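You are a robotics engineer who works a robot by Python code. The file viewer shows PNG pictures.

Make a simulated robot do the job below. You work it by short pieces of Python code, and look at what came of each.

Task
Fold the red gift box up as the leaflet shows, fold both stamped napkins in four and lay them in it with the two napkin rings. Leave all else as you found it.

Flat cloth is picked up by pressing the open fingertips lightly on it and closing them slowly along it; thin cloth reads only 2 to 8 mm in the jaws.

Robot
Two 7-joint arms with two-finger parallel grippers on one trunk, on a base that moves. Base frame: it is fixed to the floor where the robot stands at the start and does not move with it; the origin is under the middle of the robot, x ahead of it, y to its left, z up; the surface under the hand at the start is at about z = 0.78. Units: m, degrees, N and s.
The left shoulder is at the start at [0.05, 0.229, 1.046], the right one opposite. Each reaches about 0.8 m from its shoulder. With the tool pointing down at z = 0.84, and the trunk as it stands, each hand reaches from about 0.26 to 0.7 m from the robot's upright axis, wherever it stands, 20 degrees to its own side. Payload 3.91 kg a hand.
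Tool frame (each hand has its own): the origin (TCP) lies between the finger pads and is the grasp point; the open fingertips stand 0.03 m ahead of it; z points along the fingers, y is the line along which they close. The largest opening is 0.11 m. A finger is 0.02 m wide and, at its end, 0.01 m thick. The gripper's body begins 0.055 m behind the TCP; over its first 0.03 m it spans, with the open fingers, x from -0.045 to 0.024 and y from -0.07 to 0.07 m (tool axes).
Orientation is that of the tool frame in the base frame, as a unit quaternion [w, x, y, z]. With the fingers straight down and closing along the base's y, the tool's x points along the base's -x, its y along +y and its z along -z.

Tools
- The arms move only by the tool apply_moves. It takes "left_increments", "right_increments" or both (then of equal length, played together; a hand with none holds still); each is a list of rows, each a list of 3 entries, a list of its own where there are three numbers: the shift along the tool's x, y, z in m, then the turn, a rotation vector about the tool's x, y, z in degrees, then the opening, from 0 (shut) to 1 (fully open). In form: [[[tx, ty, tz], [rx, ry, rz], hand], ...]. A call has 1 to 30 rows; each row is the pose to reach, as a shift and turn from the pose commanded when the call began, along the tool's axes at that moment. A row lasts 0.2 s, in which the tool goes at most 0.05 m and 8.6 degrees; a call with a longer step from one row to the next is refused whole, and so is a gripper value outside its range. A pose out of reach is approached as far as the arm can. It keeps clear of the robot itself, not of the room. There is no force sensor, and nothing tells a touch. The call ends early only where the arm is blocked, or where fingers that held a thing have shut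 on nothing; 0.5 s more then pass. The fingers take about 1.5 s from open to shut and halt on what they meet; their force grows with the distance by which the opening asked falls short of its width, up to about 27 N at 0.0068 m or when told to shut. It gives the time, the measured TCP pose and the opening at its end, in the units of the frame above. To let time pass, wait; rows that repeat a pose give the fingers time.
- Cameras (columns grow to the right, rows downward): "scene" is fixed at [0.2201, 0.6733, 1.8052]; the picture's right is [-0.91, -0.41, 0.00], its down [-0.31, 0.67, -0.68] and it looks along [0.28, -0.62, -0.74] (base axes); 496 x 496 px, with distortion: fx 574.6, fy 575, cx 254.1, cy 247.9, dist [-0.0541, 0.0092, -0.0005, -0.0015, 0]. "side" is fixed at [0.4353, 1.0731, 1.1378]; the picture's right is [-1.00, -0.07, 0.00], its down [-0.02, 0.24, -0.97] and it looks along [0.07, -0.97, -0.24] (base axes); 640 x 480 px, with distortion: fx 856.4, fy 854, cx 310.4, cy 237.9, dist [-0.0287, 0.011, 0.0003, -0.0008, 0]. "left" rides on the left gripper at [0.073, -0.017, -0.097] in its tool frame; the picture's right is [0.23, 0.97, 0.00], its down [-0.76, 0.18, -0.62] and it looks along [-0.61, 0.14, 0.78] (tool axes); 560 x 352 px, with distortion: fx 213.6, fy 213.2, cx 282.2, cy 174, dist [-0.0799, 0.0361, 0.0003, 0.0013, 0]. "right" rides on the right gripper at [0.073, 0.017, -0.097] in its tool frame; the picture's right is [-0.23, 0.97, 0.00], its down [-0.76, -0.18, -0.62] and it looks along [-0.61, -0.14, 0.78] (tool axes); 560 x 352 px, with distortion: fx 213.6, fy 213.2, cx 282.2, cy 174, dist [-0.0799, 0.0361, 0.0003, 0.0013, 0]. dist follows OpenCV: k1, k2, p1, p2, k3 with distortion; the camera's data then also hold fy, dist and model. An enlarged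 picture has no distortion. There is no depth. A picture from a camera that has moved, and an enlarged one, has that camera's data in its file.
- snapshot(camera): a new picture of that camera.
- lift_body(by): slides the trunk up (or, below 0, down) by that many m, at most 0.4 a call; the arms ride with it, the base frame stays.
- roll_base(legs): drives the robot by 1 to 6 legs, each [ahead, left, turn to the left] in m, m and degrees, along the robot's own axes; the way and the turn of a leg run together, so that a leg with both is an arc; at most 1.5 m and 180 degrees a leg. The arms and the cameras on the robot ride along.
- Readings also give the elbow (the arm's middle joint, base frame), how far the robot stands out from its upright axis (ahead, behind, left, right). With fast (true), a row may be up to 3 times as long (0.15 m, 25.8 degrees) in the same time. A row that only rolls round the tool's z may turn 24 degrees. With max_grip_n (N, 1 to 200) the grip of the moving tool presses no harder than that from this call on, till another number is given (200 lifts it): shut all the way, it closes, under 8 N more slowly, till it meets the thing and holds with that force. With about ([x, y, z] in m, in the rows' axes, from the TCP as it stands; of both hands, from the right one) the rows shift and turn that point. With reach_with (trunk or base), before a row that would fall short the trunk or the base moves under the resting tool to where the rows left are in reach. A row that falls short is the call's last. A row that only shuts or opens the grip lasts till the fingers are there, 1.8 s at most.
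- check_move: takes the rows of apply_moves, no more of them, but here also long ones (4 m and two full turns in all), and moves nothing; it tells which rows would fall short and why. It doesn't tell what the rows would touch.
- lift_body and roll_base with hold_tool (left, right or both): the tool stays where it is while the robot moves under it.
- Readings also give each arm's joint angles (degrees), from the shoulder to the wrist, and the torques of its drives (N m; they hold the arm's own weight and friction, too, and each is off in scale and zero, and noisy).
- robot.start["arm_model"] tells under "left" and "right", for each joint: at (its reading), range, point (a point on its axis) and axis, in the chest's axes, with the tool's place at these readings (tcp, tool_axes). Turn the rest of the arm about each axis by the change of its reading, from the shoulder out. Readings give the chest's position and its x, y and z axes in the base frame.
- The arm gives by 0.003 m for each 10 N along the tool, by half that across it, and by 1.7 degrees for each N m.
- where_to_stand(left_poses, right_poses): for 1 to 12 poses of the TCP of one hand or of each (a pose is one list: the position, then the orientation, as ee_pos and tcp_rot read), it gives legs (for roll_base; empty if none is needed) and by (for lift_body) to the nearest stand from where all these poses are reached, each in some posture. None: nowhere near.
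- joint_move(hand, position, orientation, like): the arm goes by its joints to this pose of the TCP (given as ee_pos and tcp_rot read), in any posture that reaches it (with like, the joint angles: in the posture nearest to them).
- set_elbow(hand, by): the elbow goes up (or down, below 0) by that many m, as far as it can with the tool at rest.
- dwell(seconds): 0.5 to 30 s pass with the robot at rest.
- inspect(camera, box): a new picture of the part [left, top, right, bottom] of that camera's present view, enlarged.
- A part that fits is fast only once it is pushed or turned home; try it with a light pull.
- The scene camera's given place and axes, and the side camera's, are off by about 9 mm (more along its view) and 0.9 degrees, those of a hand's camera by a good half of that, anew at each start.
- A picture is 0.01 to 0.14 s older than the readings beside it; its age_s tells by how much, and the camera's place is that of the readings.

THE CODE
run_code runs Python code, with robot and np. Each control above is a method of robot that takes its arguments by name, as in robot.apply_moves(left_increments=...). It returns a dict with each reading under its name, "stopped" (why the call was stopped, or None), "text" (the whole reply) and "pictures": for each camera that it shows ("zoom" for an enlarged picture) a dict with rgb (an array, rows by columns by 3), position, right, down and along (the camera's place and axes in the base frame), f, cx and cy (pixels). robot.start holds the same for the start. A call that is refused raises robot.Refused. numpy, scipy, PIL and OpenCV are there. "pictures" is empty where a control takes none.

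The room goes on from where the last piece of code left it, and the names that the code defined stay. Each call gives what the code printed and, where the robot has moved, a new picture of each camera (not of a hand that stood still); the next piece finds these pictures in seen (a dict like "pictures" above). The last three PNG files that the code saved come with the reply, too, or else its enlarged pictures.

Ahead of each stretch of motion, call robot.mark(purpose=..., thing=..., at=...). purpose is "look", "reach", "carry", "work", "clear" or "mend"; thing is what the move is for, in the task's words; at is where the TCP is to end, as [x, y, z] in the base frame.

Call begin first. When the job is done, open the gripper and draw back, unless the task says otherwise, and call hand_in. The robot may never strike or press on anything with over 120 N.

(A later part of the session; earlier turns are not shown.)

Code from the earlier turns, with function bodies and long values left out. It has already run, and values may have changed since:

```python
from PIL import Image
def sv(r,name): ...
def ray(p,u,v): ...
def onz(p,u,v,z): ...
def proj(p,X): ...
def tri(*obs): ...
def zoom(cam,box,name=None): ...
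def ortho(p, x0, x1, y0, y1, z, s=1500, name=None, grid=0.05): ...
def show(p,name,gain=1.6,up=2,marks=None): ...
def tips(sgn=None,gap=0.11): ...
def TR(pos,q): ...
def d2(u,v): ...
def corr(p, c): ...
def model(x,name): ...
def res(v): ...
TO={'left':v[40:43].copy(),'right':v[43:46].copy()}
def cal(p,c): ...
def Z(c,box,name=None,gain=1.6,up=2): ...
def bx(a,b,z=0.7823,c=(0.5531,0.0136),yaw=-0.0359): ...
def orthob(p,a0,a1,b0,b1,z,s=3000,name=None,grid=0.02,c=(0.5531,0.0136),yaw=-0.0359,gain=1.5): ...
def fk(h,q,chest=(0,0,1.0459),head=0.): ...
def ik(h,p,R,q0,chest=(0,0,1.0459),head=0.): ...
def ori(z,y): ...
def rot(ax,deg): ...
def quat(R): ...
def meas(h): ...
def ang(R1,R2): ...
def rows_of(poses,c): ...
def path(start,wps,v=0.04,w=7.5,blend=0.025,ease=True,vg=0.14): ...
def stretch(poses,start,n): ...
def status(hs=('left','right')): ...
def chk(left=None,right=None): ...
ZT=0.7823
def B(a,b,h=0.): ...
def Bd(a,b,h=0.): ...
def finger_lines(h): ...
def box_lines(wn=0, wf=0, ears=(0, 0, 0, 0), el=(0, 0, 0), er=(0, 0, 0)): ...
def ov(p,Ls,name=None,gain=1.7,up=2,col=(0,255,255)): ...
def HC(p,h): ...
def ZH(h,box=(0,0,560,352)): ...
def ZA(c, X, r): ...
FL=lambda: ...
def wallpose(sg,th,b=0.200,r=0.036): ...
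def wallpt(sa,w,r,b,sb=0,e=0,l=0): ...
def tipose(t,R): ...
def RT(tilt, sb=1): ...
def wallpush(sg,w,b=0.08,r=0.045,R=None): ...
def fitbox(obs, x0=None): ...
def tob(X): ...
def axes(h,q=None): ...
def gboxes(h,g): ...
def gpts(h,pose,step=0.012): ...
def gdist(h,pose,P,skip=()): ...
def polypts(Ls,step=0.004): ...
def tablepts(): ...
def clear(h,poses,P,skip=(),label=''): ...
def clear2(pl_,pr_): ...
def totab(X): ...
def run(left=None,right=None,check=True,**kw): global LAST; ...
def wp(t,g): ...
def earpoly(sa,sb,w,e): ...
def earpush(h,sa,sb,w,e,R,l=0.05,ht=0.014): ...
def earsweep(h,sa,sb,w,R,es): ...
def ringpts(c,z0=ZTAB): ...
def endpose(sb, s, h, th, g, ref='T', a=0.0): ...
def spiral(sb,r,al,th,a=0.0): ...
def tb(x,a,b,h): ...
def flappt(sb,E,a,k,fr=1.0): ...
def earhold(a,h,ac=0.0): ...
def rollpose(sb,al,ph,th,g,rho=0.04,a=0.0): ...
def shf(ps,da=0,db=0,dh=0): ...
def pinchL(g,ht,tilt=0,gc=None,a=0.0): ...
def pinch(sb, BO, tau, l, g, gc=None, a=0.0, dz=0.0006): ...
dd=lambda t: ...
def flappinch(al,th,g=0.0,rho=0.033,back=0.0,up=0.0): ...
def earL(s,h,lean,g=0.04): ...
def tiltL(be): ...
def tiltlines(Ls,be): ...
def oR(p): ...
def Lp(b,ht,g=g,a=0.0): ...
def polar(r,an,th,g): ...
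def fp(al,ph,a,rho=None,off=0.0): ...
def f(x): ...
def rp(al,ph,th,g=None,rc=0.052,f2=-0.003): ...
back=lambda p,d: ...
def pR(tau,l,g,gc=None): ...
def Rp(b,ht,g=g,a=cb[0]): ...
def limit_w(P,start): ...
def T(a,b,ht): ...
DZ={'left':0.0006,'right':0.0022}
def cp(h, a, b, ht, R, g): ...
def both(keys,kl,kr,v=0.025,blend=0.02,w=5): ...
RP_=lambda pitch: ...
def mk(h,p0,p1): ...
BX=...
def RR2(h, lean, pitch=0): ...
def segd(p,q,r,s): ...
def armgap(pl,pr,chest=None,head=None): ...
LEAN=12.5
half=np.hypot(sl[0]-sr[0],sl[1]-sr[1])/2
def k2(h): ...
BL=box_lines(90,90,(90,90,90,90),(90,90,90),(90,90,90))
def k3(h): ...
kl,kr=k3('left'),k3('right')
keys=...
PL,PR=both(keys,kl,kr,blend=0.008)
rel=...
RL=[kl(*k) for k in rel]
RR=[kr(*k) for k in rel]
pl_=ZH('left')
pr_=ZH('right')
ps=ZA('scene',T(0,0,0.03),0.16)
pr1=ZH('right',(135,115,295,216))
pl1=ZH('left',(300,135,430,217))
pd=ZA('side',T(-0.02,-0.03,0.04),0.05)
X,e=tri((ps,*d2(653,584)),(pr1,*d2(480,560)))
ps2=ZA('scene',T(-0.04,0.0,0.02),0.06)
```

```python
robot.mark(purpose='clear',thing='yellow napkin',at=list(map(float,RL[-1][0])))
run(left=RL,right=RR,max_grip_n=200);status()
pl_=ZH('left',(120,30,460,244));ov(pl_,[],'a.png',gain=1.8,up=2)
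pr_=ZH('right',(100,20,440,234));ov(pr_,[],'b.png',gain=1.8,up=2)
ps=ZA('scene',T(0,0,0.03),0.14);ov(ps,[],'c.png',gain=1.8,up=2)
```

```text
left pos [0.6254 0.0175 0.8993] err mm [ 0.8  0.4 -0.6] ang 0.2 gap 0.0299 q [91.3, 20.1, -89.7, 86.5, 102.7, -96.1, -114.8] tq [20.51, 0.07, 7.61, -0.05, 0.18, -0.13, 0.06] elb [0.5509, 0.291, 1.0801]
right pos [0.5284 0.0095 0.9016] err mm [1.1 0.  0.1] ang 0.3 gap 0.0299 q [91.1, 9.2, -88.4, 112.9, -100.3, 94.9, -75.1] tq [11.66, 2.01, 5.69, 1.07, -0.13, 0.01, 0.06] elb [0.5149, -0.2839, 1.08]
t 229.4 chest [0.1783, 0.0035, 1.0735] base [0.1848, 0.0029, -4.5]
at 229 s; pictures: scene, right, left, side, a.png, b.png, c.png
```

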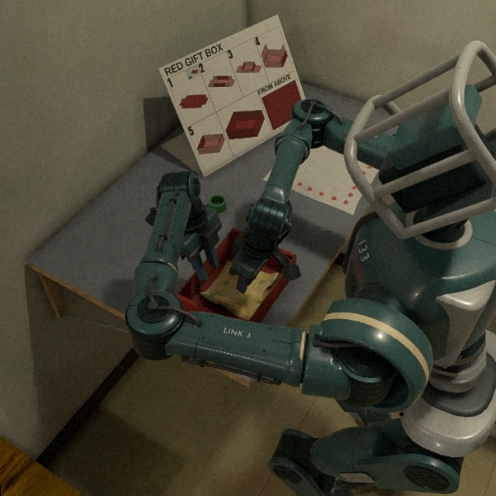

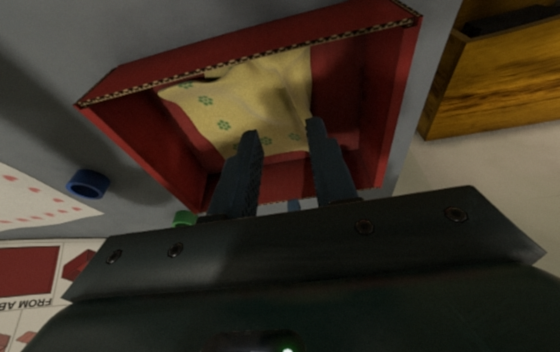

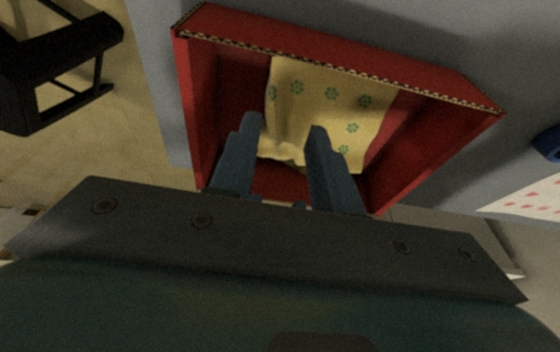

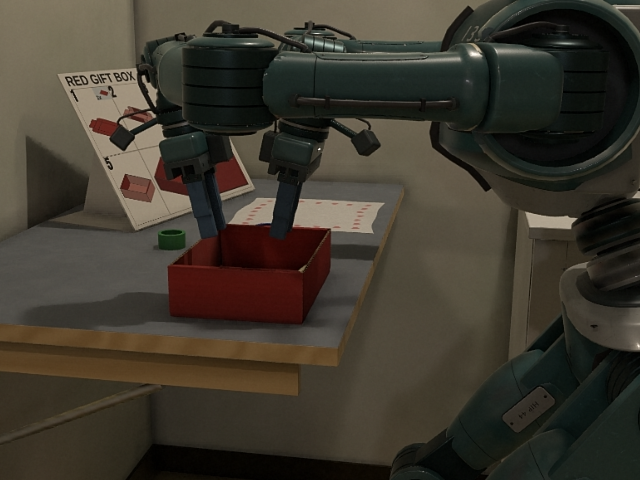

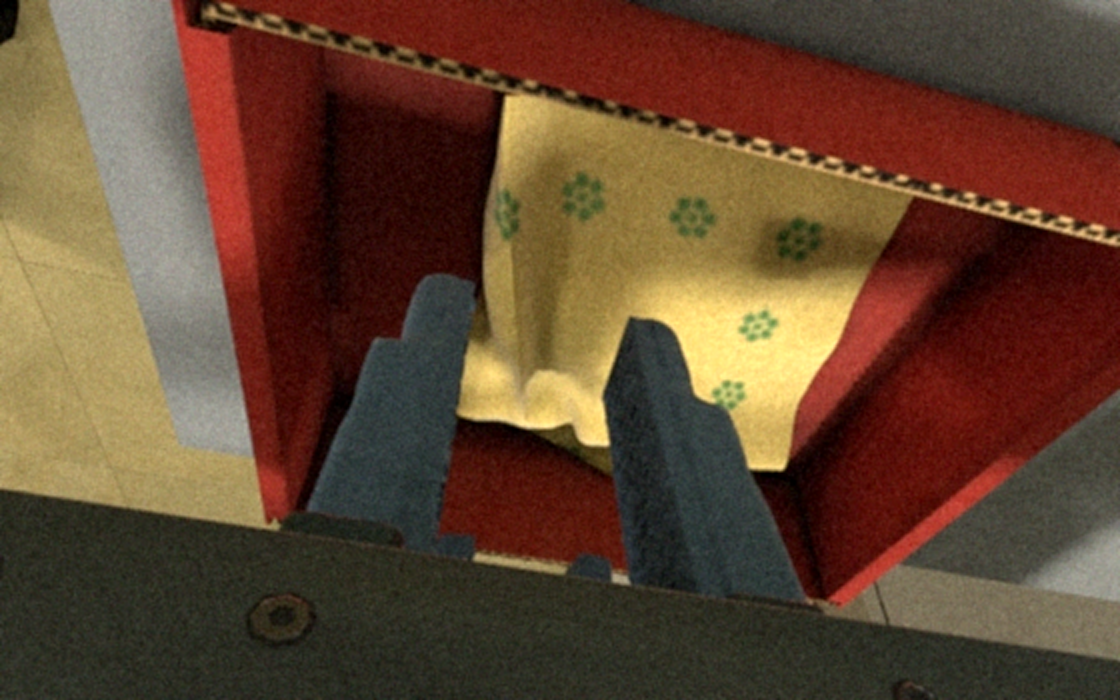

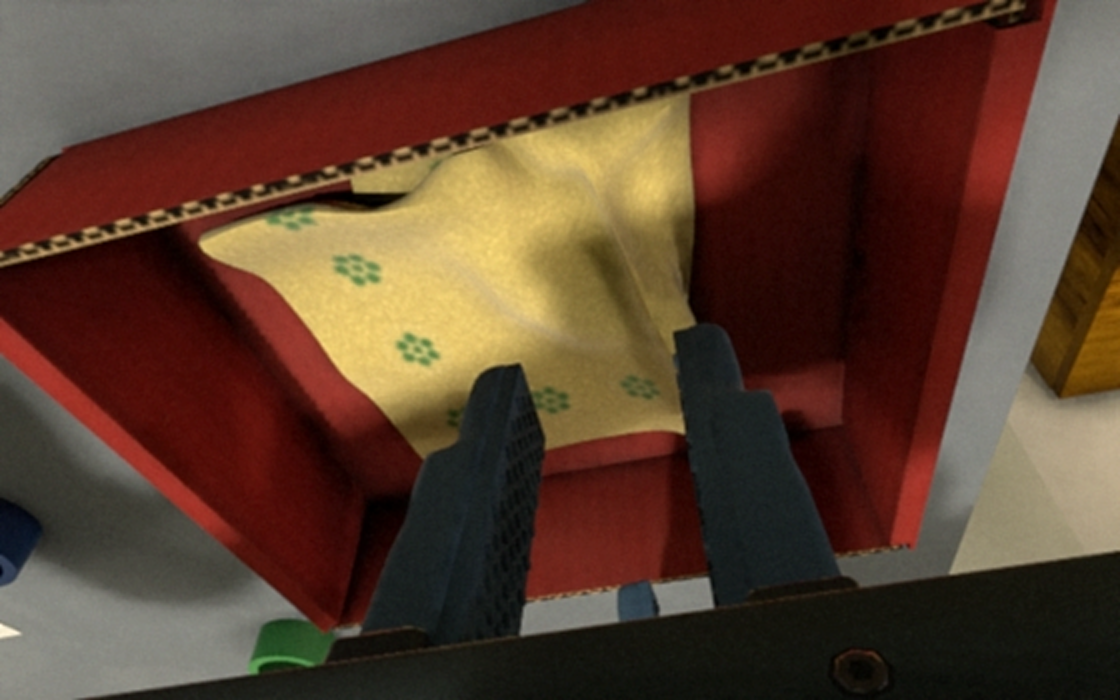

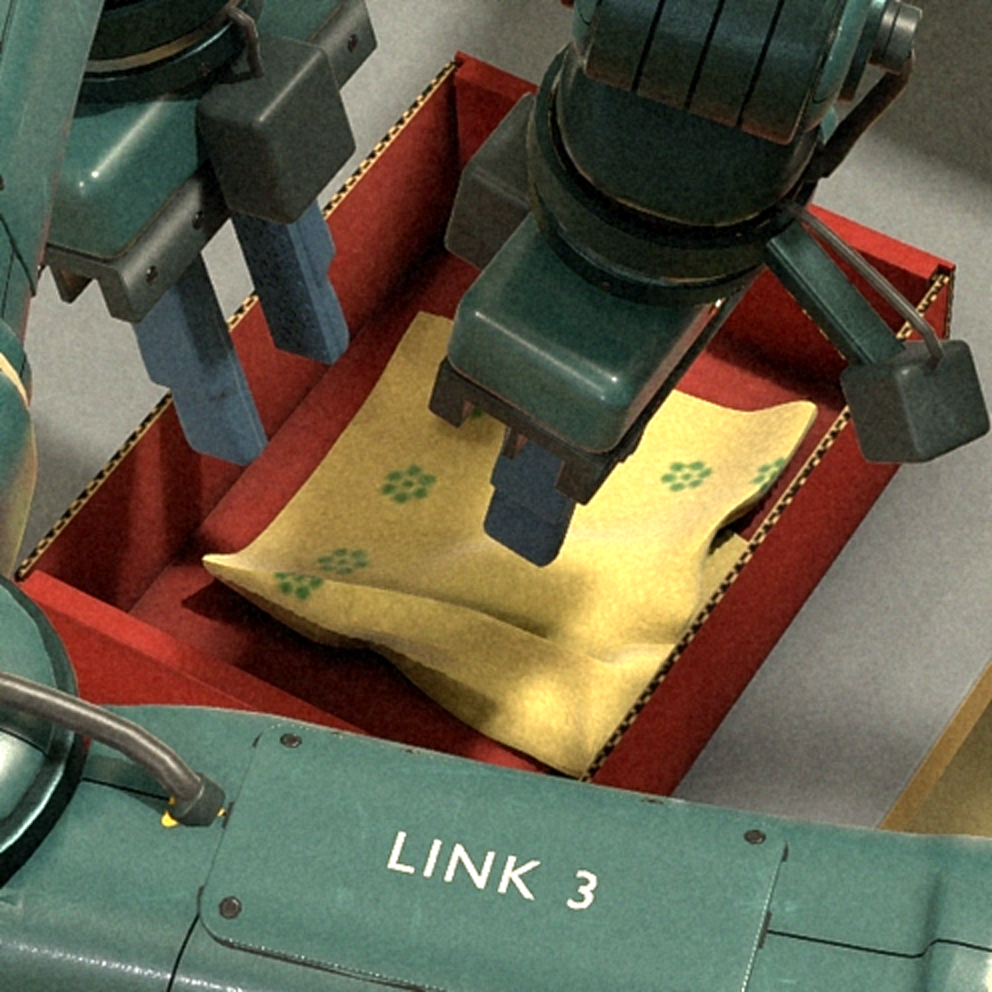

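```python
status()
import inspect as _i
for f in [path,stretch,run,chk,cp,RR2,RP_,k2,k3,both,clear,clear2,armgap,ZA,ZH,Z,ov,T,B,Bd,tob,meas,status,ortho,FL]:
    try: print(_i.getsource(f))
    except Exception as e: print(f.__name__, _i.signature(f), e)
```

```text
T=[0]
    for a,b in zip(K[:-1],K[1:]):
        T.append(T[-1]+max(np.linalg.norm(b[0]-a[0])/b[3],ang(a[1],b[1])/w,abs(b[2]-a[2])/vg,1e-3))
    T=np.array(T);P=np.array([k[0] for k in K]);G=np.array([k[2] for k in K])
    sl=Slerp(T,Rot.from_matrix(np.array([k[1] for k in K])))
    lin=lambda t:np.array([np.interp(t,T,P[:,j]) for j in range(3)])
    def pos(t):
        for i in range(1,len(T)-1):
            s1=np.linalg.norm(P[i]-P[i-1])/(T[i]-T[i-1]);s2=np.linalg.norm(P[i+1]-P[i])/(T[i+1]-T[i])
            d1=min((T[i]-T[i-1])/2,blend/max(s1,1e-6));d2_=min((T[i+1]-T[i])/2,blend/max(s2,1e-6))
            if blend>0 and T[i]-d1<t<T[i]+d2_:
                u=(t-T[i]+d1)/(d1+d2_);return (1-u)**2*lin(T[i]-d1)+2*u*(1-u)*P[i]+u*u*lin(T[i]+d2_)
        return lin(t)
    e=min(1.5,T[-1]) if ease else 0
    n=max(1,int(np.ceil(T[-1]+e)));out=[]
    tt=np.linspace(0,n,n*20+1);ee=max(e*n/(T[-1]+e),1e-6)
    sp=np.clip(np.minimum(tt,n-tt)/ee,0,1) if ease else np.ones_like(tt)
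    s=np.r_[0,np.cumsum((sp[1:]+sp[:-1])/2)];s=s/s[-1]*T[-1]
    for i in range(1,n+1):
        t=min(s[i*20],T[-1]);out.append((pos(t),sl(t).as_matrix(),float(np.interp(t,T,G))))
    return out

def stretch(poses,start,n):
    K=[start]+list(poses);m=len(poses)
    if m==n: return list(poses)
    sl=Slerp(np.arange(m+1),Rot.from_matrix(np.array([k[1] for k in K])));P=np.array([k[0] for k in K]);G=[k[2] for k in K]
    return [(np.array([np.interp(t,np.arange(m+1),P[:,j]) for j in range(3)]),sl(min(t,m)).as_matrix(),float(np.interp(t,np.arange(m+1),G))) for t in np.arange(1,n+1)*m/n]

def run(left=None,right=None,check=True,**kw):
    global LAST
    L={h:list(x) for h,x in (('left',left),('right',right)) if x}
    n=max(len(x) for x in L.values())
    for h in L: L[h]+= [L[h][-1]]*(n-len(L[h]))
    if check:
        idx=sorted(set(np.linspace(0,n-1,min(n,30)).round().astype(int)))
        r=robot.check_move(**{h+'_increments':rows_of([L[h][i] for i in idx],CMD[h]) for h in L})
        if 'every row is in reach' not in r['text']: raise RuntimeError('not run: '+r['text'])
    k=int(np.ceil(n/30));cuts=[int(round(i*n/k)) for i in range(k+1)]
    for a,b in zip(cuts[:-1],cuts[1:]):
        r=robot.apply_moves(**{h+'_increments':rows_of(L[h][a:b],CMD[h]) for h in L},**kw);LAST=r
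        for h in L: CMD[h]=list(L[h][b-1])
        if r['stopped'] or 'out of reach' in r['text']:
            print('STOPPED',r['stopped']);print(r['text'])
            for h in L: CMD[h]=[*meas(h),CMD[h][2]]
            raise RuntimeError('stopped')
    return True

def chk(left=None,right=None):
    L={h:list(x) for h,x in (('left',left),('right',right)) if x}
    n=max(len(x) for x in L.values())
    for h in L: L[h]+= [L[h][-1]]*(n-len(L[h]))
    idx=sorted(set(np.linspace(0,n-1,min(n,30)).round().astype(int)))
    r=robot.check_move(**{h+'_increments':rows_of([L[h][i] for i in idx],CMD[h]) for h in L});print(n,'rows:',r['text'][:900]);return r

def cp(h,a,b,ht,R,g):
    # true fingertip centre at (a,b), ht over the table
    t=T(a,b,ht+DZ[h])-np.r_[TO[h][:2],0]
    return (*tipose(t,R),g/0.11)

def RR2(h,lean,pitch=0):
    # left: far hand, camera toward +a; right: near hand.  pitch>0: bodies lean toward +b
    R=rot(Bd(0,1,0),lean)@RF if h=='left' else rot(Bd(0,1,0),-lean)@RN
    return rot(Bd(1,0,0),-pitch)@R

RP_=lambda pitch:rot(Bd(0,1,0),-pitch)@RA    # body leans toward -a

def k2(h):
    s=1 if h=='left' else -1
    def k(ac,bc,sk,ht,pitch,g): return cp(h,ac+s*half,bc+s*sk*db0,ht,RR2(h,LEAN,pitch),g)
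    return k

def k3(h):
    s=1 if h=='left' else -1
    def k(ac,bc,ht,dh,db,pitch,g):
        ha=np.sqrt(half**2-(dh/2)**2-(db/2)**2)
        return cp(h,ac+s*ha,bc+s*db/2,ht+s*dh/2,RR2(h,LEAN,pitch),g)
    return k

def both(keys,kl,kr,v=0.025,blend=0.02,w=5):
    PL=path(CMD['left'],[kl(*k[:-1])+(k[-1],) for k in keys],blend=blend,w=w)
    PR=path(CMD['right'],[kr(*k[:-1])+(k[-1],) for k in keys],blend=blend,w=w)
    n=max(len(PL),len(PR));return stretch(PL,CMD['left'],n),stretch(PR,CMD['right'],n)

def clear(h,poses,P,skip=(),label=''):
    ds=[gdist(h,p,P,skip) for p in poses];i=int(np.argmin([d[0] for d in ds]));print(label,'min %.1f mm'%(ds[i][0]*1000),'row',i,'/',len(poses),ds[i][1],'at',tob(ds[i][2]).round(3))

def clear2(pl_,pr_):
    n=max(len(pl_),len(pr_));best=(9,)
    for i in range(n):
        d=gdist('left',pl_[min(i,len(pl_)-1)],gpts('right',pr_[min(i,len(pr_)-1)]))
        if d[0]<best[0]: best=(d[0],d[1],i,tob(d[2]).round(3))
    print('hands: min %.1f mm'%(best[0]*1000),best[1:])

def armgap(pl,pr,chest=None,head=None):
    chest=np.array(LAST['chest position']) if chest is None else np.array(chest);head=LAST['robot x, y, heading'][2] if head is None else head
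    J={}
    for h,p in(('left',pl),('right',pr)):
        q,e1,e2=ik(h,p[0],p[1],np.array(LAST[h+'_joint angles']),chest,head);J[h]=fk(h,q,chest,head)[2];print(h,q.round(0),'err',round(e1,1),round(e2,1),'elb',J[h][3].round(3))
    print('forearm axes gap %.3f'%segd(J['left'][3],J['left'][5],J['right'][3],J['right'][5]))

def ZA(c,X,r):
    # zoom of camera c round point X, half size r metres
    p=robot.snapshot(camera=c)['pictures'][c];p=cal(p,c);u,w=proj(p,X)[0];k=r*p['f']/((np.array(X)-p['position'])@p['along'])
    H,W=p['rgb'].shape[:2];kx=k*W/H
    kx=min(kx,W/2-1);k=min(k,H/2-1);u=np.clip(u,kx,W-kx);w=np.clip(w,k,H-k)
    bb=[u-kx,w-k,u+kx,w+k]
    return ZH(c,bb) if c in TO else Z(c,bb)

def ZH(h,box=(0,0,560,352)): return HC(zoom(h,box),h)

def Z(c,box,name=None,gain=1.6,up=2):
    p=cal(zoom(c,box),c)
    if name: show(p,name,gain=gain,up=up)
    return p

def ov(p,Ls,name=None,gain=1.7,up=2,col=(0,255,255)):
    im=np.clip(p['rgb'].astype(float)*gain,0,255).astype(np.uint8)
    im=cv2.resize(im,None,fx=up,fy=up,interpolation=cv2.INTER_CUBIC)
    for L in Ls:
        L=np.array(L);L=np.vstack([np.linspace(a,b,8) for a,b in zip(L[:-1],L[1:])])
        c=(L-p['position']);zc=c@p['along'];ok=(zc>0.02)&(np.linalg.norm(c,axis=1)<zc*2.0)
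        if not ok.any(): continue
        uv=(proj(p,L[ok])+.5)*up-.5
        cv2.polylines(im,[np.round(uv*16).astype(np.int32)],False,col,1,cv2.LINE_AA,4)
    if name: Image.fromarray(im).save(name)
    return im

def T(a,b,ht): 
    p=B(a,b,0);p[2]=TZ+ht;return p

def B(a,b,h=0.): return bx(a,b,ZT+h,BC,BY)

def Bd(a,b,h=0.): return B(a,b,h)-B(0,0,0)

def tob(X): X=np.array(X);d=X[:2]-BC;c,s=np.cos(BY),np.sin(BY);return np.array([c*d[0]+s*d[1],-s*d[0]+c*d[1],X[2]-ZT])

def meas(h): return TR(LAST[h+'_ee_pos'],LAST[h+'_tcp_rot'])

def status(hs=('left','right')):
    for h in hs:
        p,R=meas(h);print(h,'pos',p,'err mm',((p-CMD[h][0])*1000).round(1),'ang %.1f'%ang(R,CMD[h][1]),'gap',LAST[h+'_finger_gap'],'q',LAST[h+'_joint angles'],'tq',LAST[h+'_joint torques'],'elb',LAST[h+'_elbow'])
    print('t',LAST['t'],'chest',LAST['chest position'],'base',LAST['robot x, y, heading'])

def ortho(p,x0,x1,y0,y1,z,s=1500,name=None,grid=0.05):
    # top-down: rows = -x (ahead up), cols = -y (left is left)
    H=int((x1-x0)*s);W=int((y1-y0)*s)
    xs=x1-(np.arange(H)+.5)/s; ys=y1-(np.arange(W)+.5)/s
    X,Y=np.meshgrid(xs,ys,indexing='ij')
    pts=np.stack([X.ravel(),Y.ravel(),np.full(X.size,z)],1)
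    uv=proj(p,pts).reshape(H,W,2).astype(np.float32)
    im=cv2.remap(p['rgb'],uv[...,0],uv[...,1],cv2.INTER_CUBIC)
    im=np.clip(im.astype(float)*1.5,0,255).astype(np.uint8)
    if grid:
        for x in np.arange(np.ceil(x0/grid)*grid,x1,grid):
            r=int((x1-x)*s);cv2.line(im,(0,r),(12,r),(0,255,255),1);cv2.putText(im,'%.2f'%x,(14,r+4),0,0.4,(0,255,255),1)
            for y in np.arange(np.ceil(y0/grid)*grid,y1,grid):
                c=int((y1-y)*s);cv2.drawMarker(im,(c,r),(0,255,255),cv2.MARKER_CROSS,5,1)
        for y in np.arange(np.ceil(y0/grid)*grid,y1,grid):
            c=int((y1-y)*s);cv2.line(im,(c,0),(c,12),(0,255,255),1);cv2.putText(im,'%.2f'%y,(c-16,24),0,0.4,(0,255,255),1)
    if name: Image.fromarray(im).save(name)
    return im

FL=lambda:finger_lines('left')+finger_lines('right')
at 229 s; pictures: none, as the robot has not moved
```

```python
status()
ps=ZA('scene',B(0,0,0.02),0.2); ov(ps,[], 's1.png',gain=1.5,up=2)
pl=ZH('left'); pr=ZH('right')
a=ov(pl,[],gain=1.5,up=2); b=ov(pr,[],gain=1.5,up=2)
Image.fromarray(np.vstack([a,b])).save('s2.png')
p=cal(robot.snapshot(camera='scene')['pictures']['scene'],'scene'); ov(p,[],'s3.png',gain=1.5,up=2)
print(DZ,TO,half,LEAN)
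```

```text
left pos [0.6254 0.0175 0.8993] err mm [ 0.8  0.4 -0.6] ang 0.2 gap 0.0299 q [91.3, 20.1, -89.7, 86.5, 102.7, -96.1, -114.8] tq [20.51, 0.07, 7.61, -0.05, 0.18, -0.13, 0.06] elb [0.5509, 0.291, 1.0801]
right pos [0.5284 0.0095 0.9016] err mm [1.1 0.  0.1] ang 0.3 gap 0.0299 q [91.1, 9.2, -88.4, 112.9, -100.3, 94.9, -75.1] tq [11.66, 2.01, 5.69, 1.07, -0.13, 0.01, 0.06] elb [0.5149, -0.2839, 1.08]
t 229.4 chest [0.1783, 0.0035, 1.0735] base [0.1848, 0.0029, -4.5]
{'left': 0.0006, 'right': 0.0022} {'left': array([-0.0001, -0.0023, -0.0002]), 'right': array([0.0002, 0.0023, 0.0003])} 0.04215400336860071 12.5
at 229 s; pictures: s1.png, s2.png, s3.png
```

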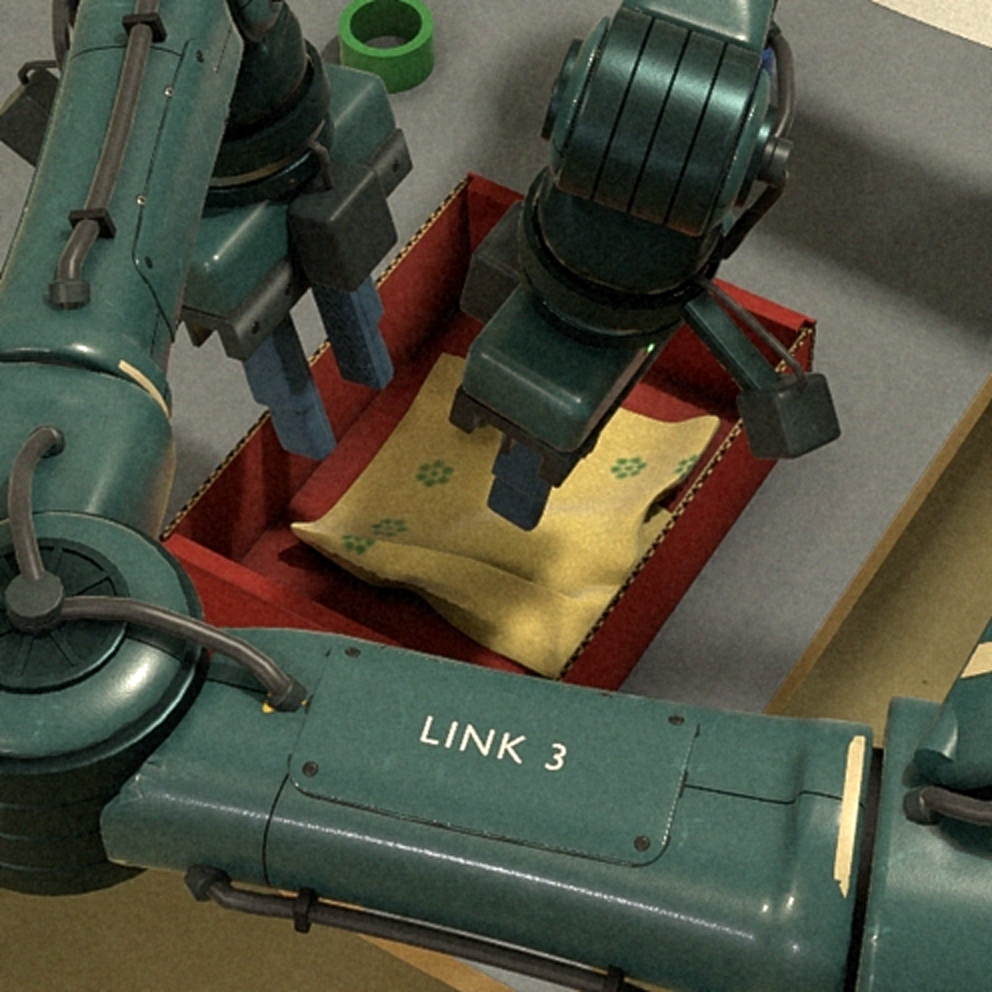

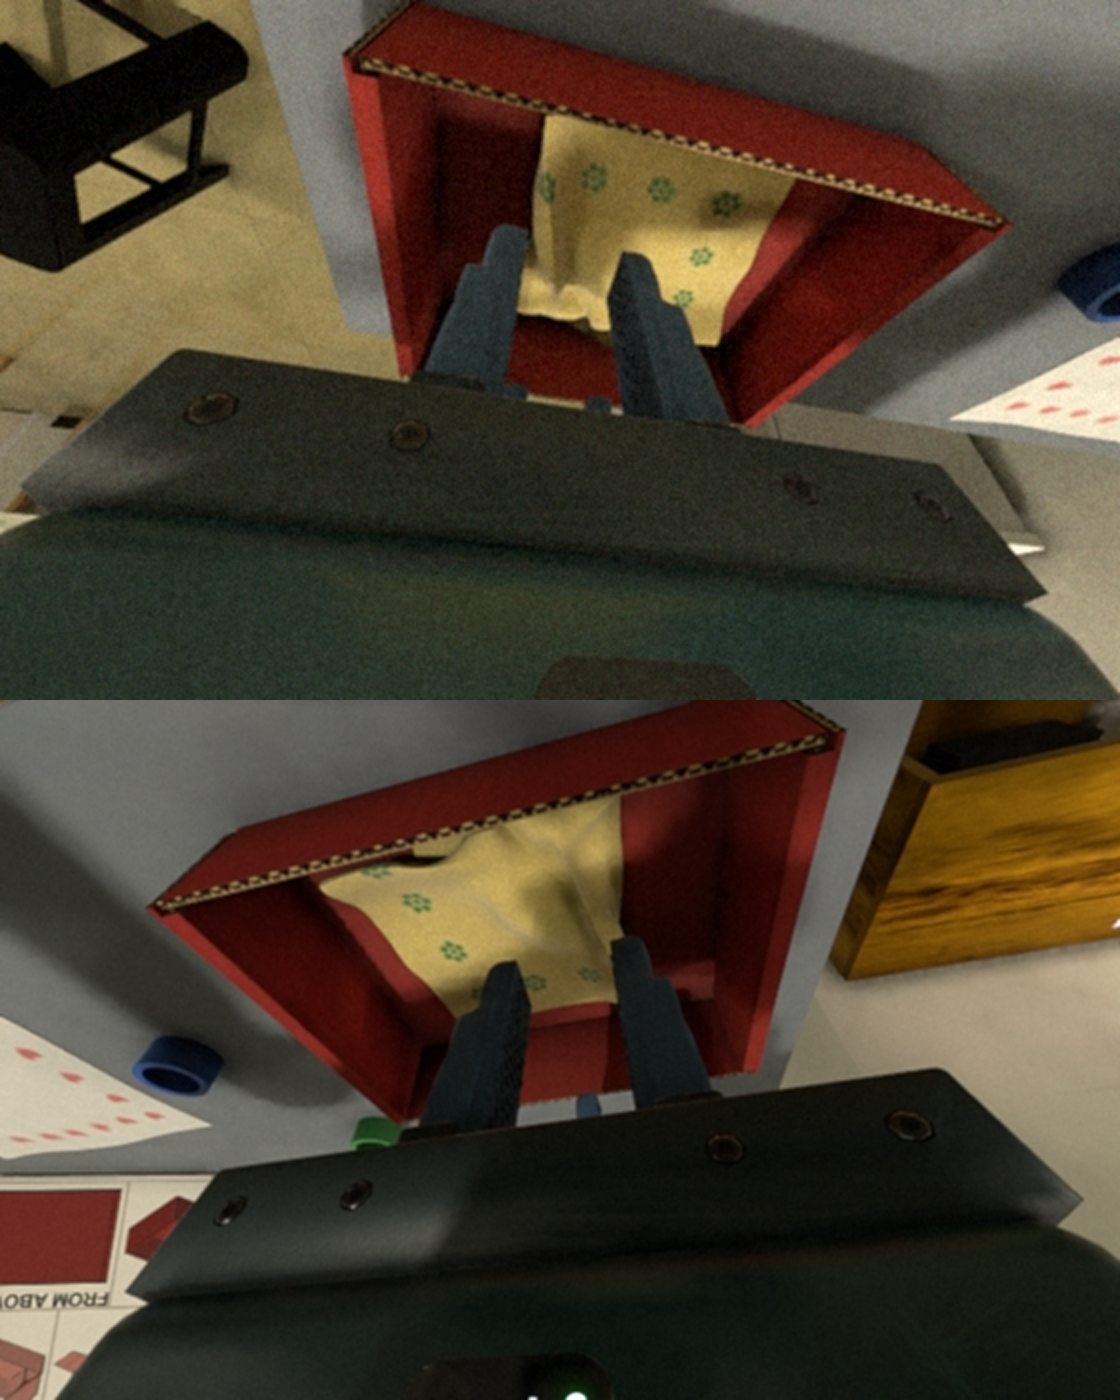

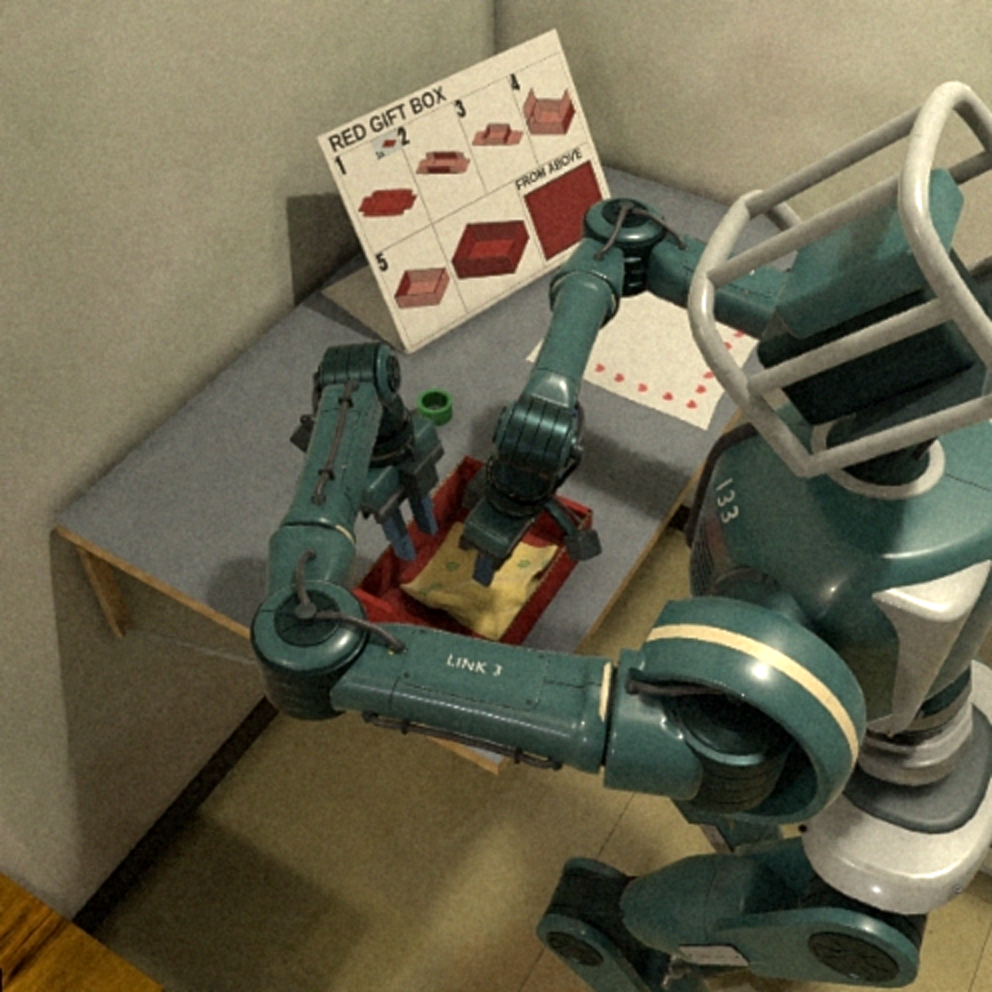

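```python
ps=ZA('scene',B(-0.005,-0.005,0.01),0.11); ov(ps,[], 's1.png',gain=1.6,up=2)
pl=ZH('left',(230,40,430,200)); pr=ZH('right',(140,30,340,180))
ov(pl,[],'s2.png',gain=1.7,up=2); ov(pr,[],'s3.png',gain=1.7,up=2)
print(pl['rgb'].shape,pr['rgb'].shape)
```

```text
(350, 560, 3) (350, 560, 3)
at 229 s; pictures: s1.png, s2.png, s3.png
```

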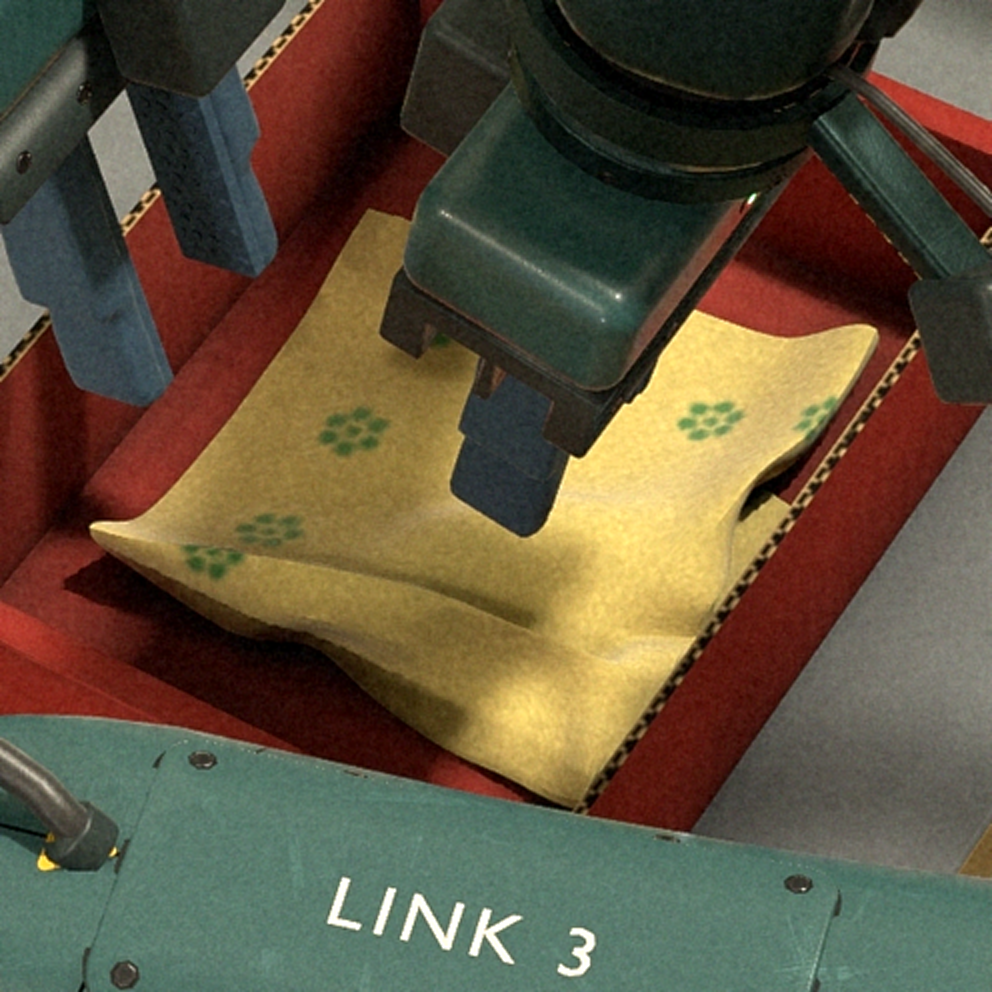

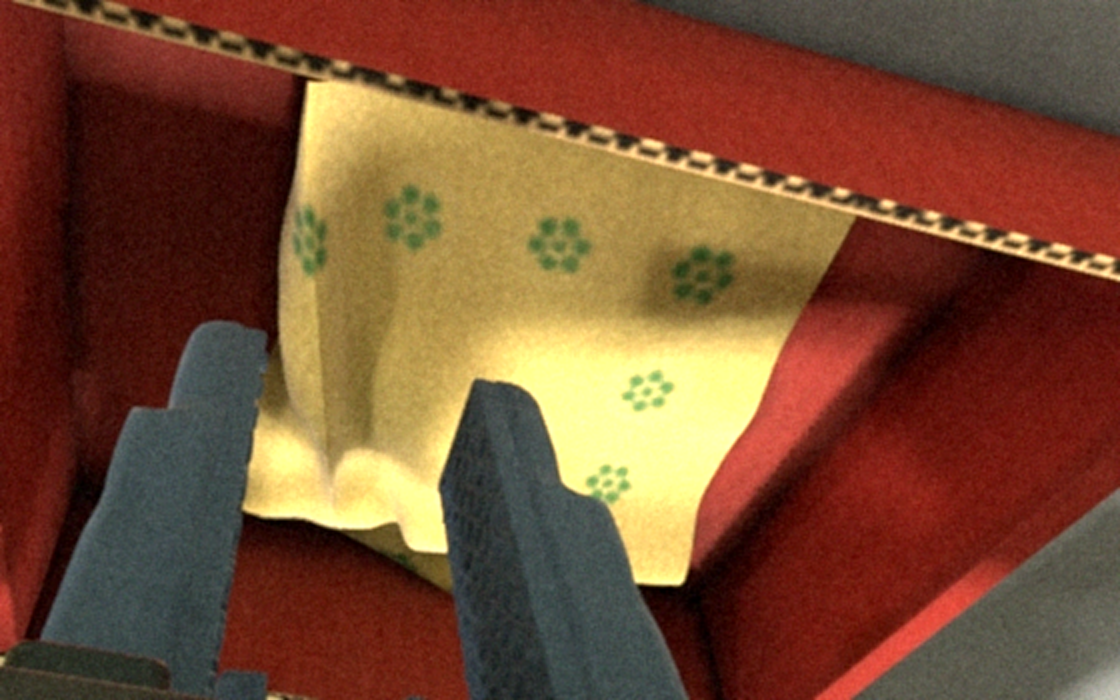

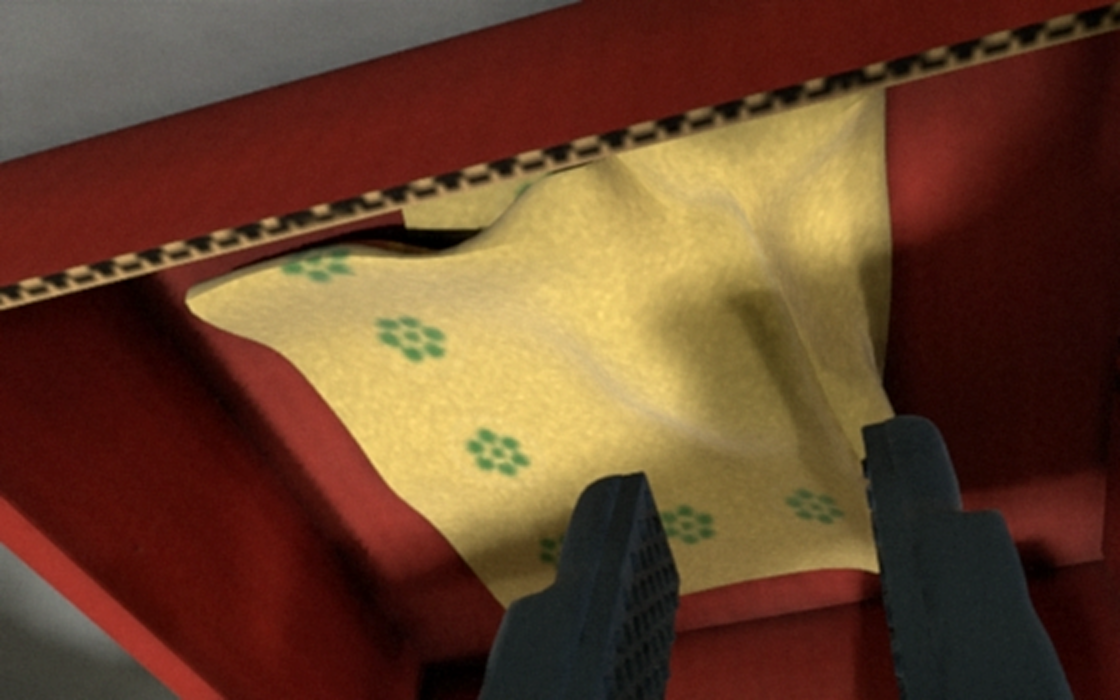

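```python
pl2=ZH('left',(270,135,350,190))
im=ov(pl2,[],gain=3.5,up=2)
im2=ov(pl2,BL,gain=3.5,up=2)
Image.fromarray(np.vstack([im,im2])).save('s2.png')
print('top near-right',[tob(x) if i==0 else x for i,x in enumerate(tri((ps,*d2(874,330)),(pr,*d2(188,297)),(pl,*d2(685,586))))] if isinstance(tri((ps,*d2(874,330)),(pr,*d2(188,297))),tuple) else tob(tri((ps,*d2(874,330)),(pr,*d2(188,297)),(pl,*d2(685,586)))))
for nm,p,pts in (('scene',ps,[(770,492),(795,510),(366,210),(92,528),(575,805),(300,640)]),('right',pr,[(403,210),(405,228),(525,188),(884,92)]),('left',pl,[(345,535),(450,592),(400,560),(245,515),(685,586)])):
    for u,v in pts: print(nm,(u,v),[tob(onz(p,*d2(u,v),ZT+h)).round(3) for h in (0.002,0.012)])
```

```text
top near-right [array([-0.0542, -0.0822,  0.0163]), [0.0014644979492374629, 0.0010694533923958892, 0.0016972875857849434]]
scene (770, 492) [array([-0.052, -0.041,  0.002]), array([-0.056, -0.034,  0.012])]
scene (795, 510) [array([-0.06 , -0.04 ,  0.002]), array([-0.063, -0.033,  0.012])]
scene (366, 210) [array([ 0.07 , -0.065,  0.002]), array([ 0.065, -0.058,  0.012])]
scene (92, 528) [array([0.073, 0.044, 0.002]), array([0.068, 0.05 , 0.012])]
scene (575, 805) [array([-0.058,  0.053,  0.002]), array([-0.062,  0.059,  0.012])]
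scene (300, 640) [array([0.016, 0.047, 0.002]), array([0.012, 0.053, 0.012])]
right (403, 210) [array([-0.053, -0.039,  0.002]), array([-0.057, -0.035,  0.012])]
right (405, 228) [array([-0.05 , -0.041,  0.002]), array([-0.054, -0.037,  0.012])]
right (525, 188) [array([-0.052, -0.014,  0.002]), array([-0.056, -0.011,  0.012])]
right (884, 92) [array([-0.053,  0.057,  0.002]), array([-0.057,  0.057,  0.012])]
left (345, 535) [array([-0.074,  0.023,  0.002]), array([-0.063,  0.025,  0.012])]
left (450, 592) [array([-0.093, -0.018,  0.002]), array([-0.081, -0.014,  0.012])]
left (400, 560) [array([-0.081,  0.003,  0.002]), array([-0.07 ,  0.006,  0.012])]
left (245, 515) [array([-0.074,  0.055,  0.002]), array([-0.063,  0.055,  0.012])]
left (685, 586) [array([-0.068, -0.091,  0.002]), array([-0.058, -0.083,  0.012])]
at 229 s; pictures: s2.png
```

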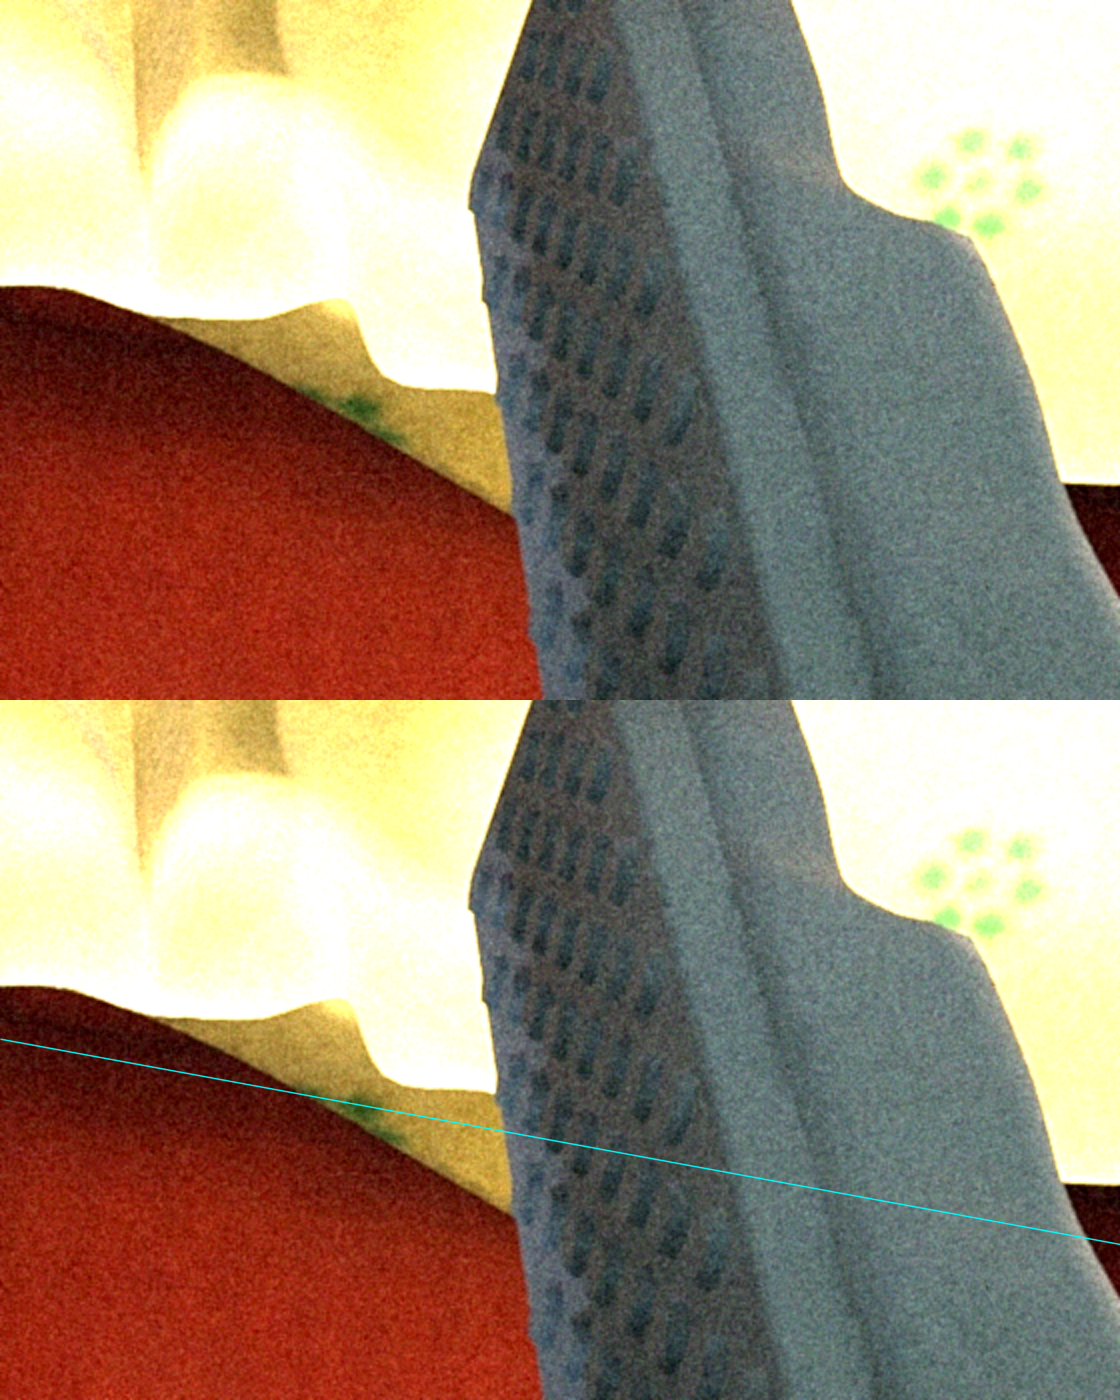

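```python
pA=ZA('scene',B(0.05,-0.045,0.005),0.04); a=ov(pA,[],gain=1.8,up=2)
pB=ZA('scene',B(0.045,0.04,0.01),0.04); b=ov(pB,[],gain=1.8,up=2)
Image.fromarray(np.hstack([a,b])).save('s1.png')
pC=ZA('scene',B(-0.04,0.03,0.01),0.04); a=ov(pC,[],gain=1.5,up=2)
pD=ZA('scene',B(-0.05,-0.045,0.01),0.04); b=ov(pD,[],gain=1.5,up=2)
Image.fromarray(np.hstack([a,b])).save('s2.png')
pE=ZH('right',(215,110,315,175)); ov(pE,[],'s3.png',gain=2.4,up=2)
```

```text
at 229 s; pictures: s1.png, s2.png, s3.png
```

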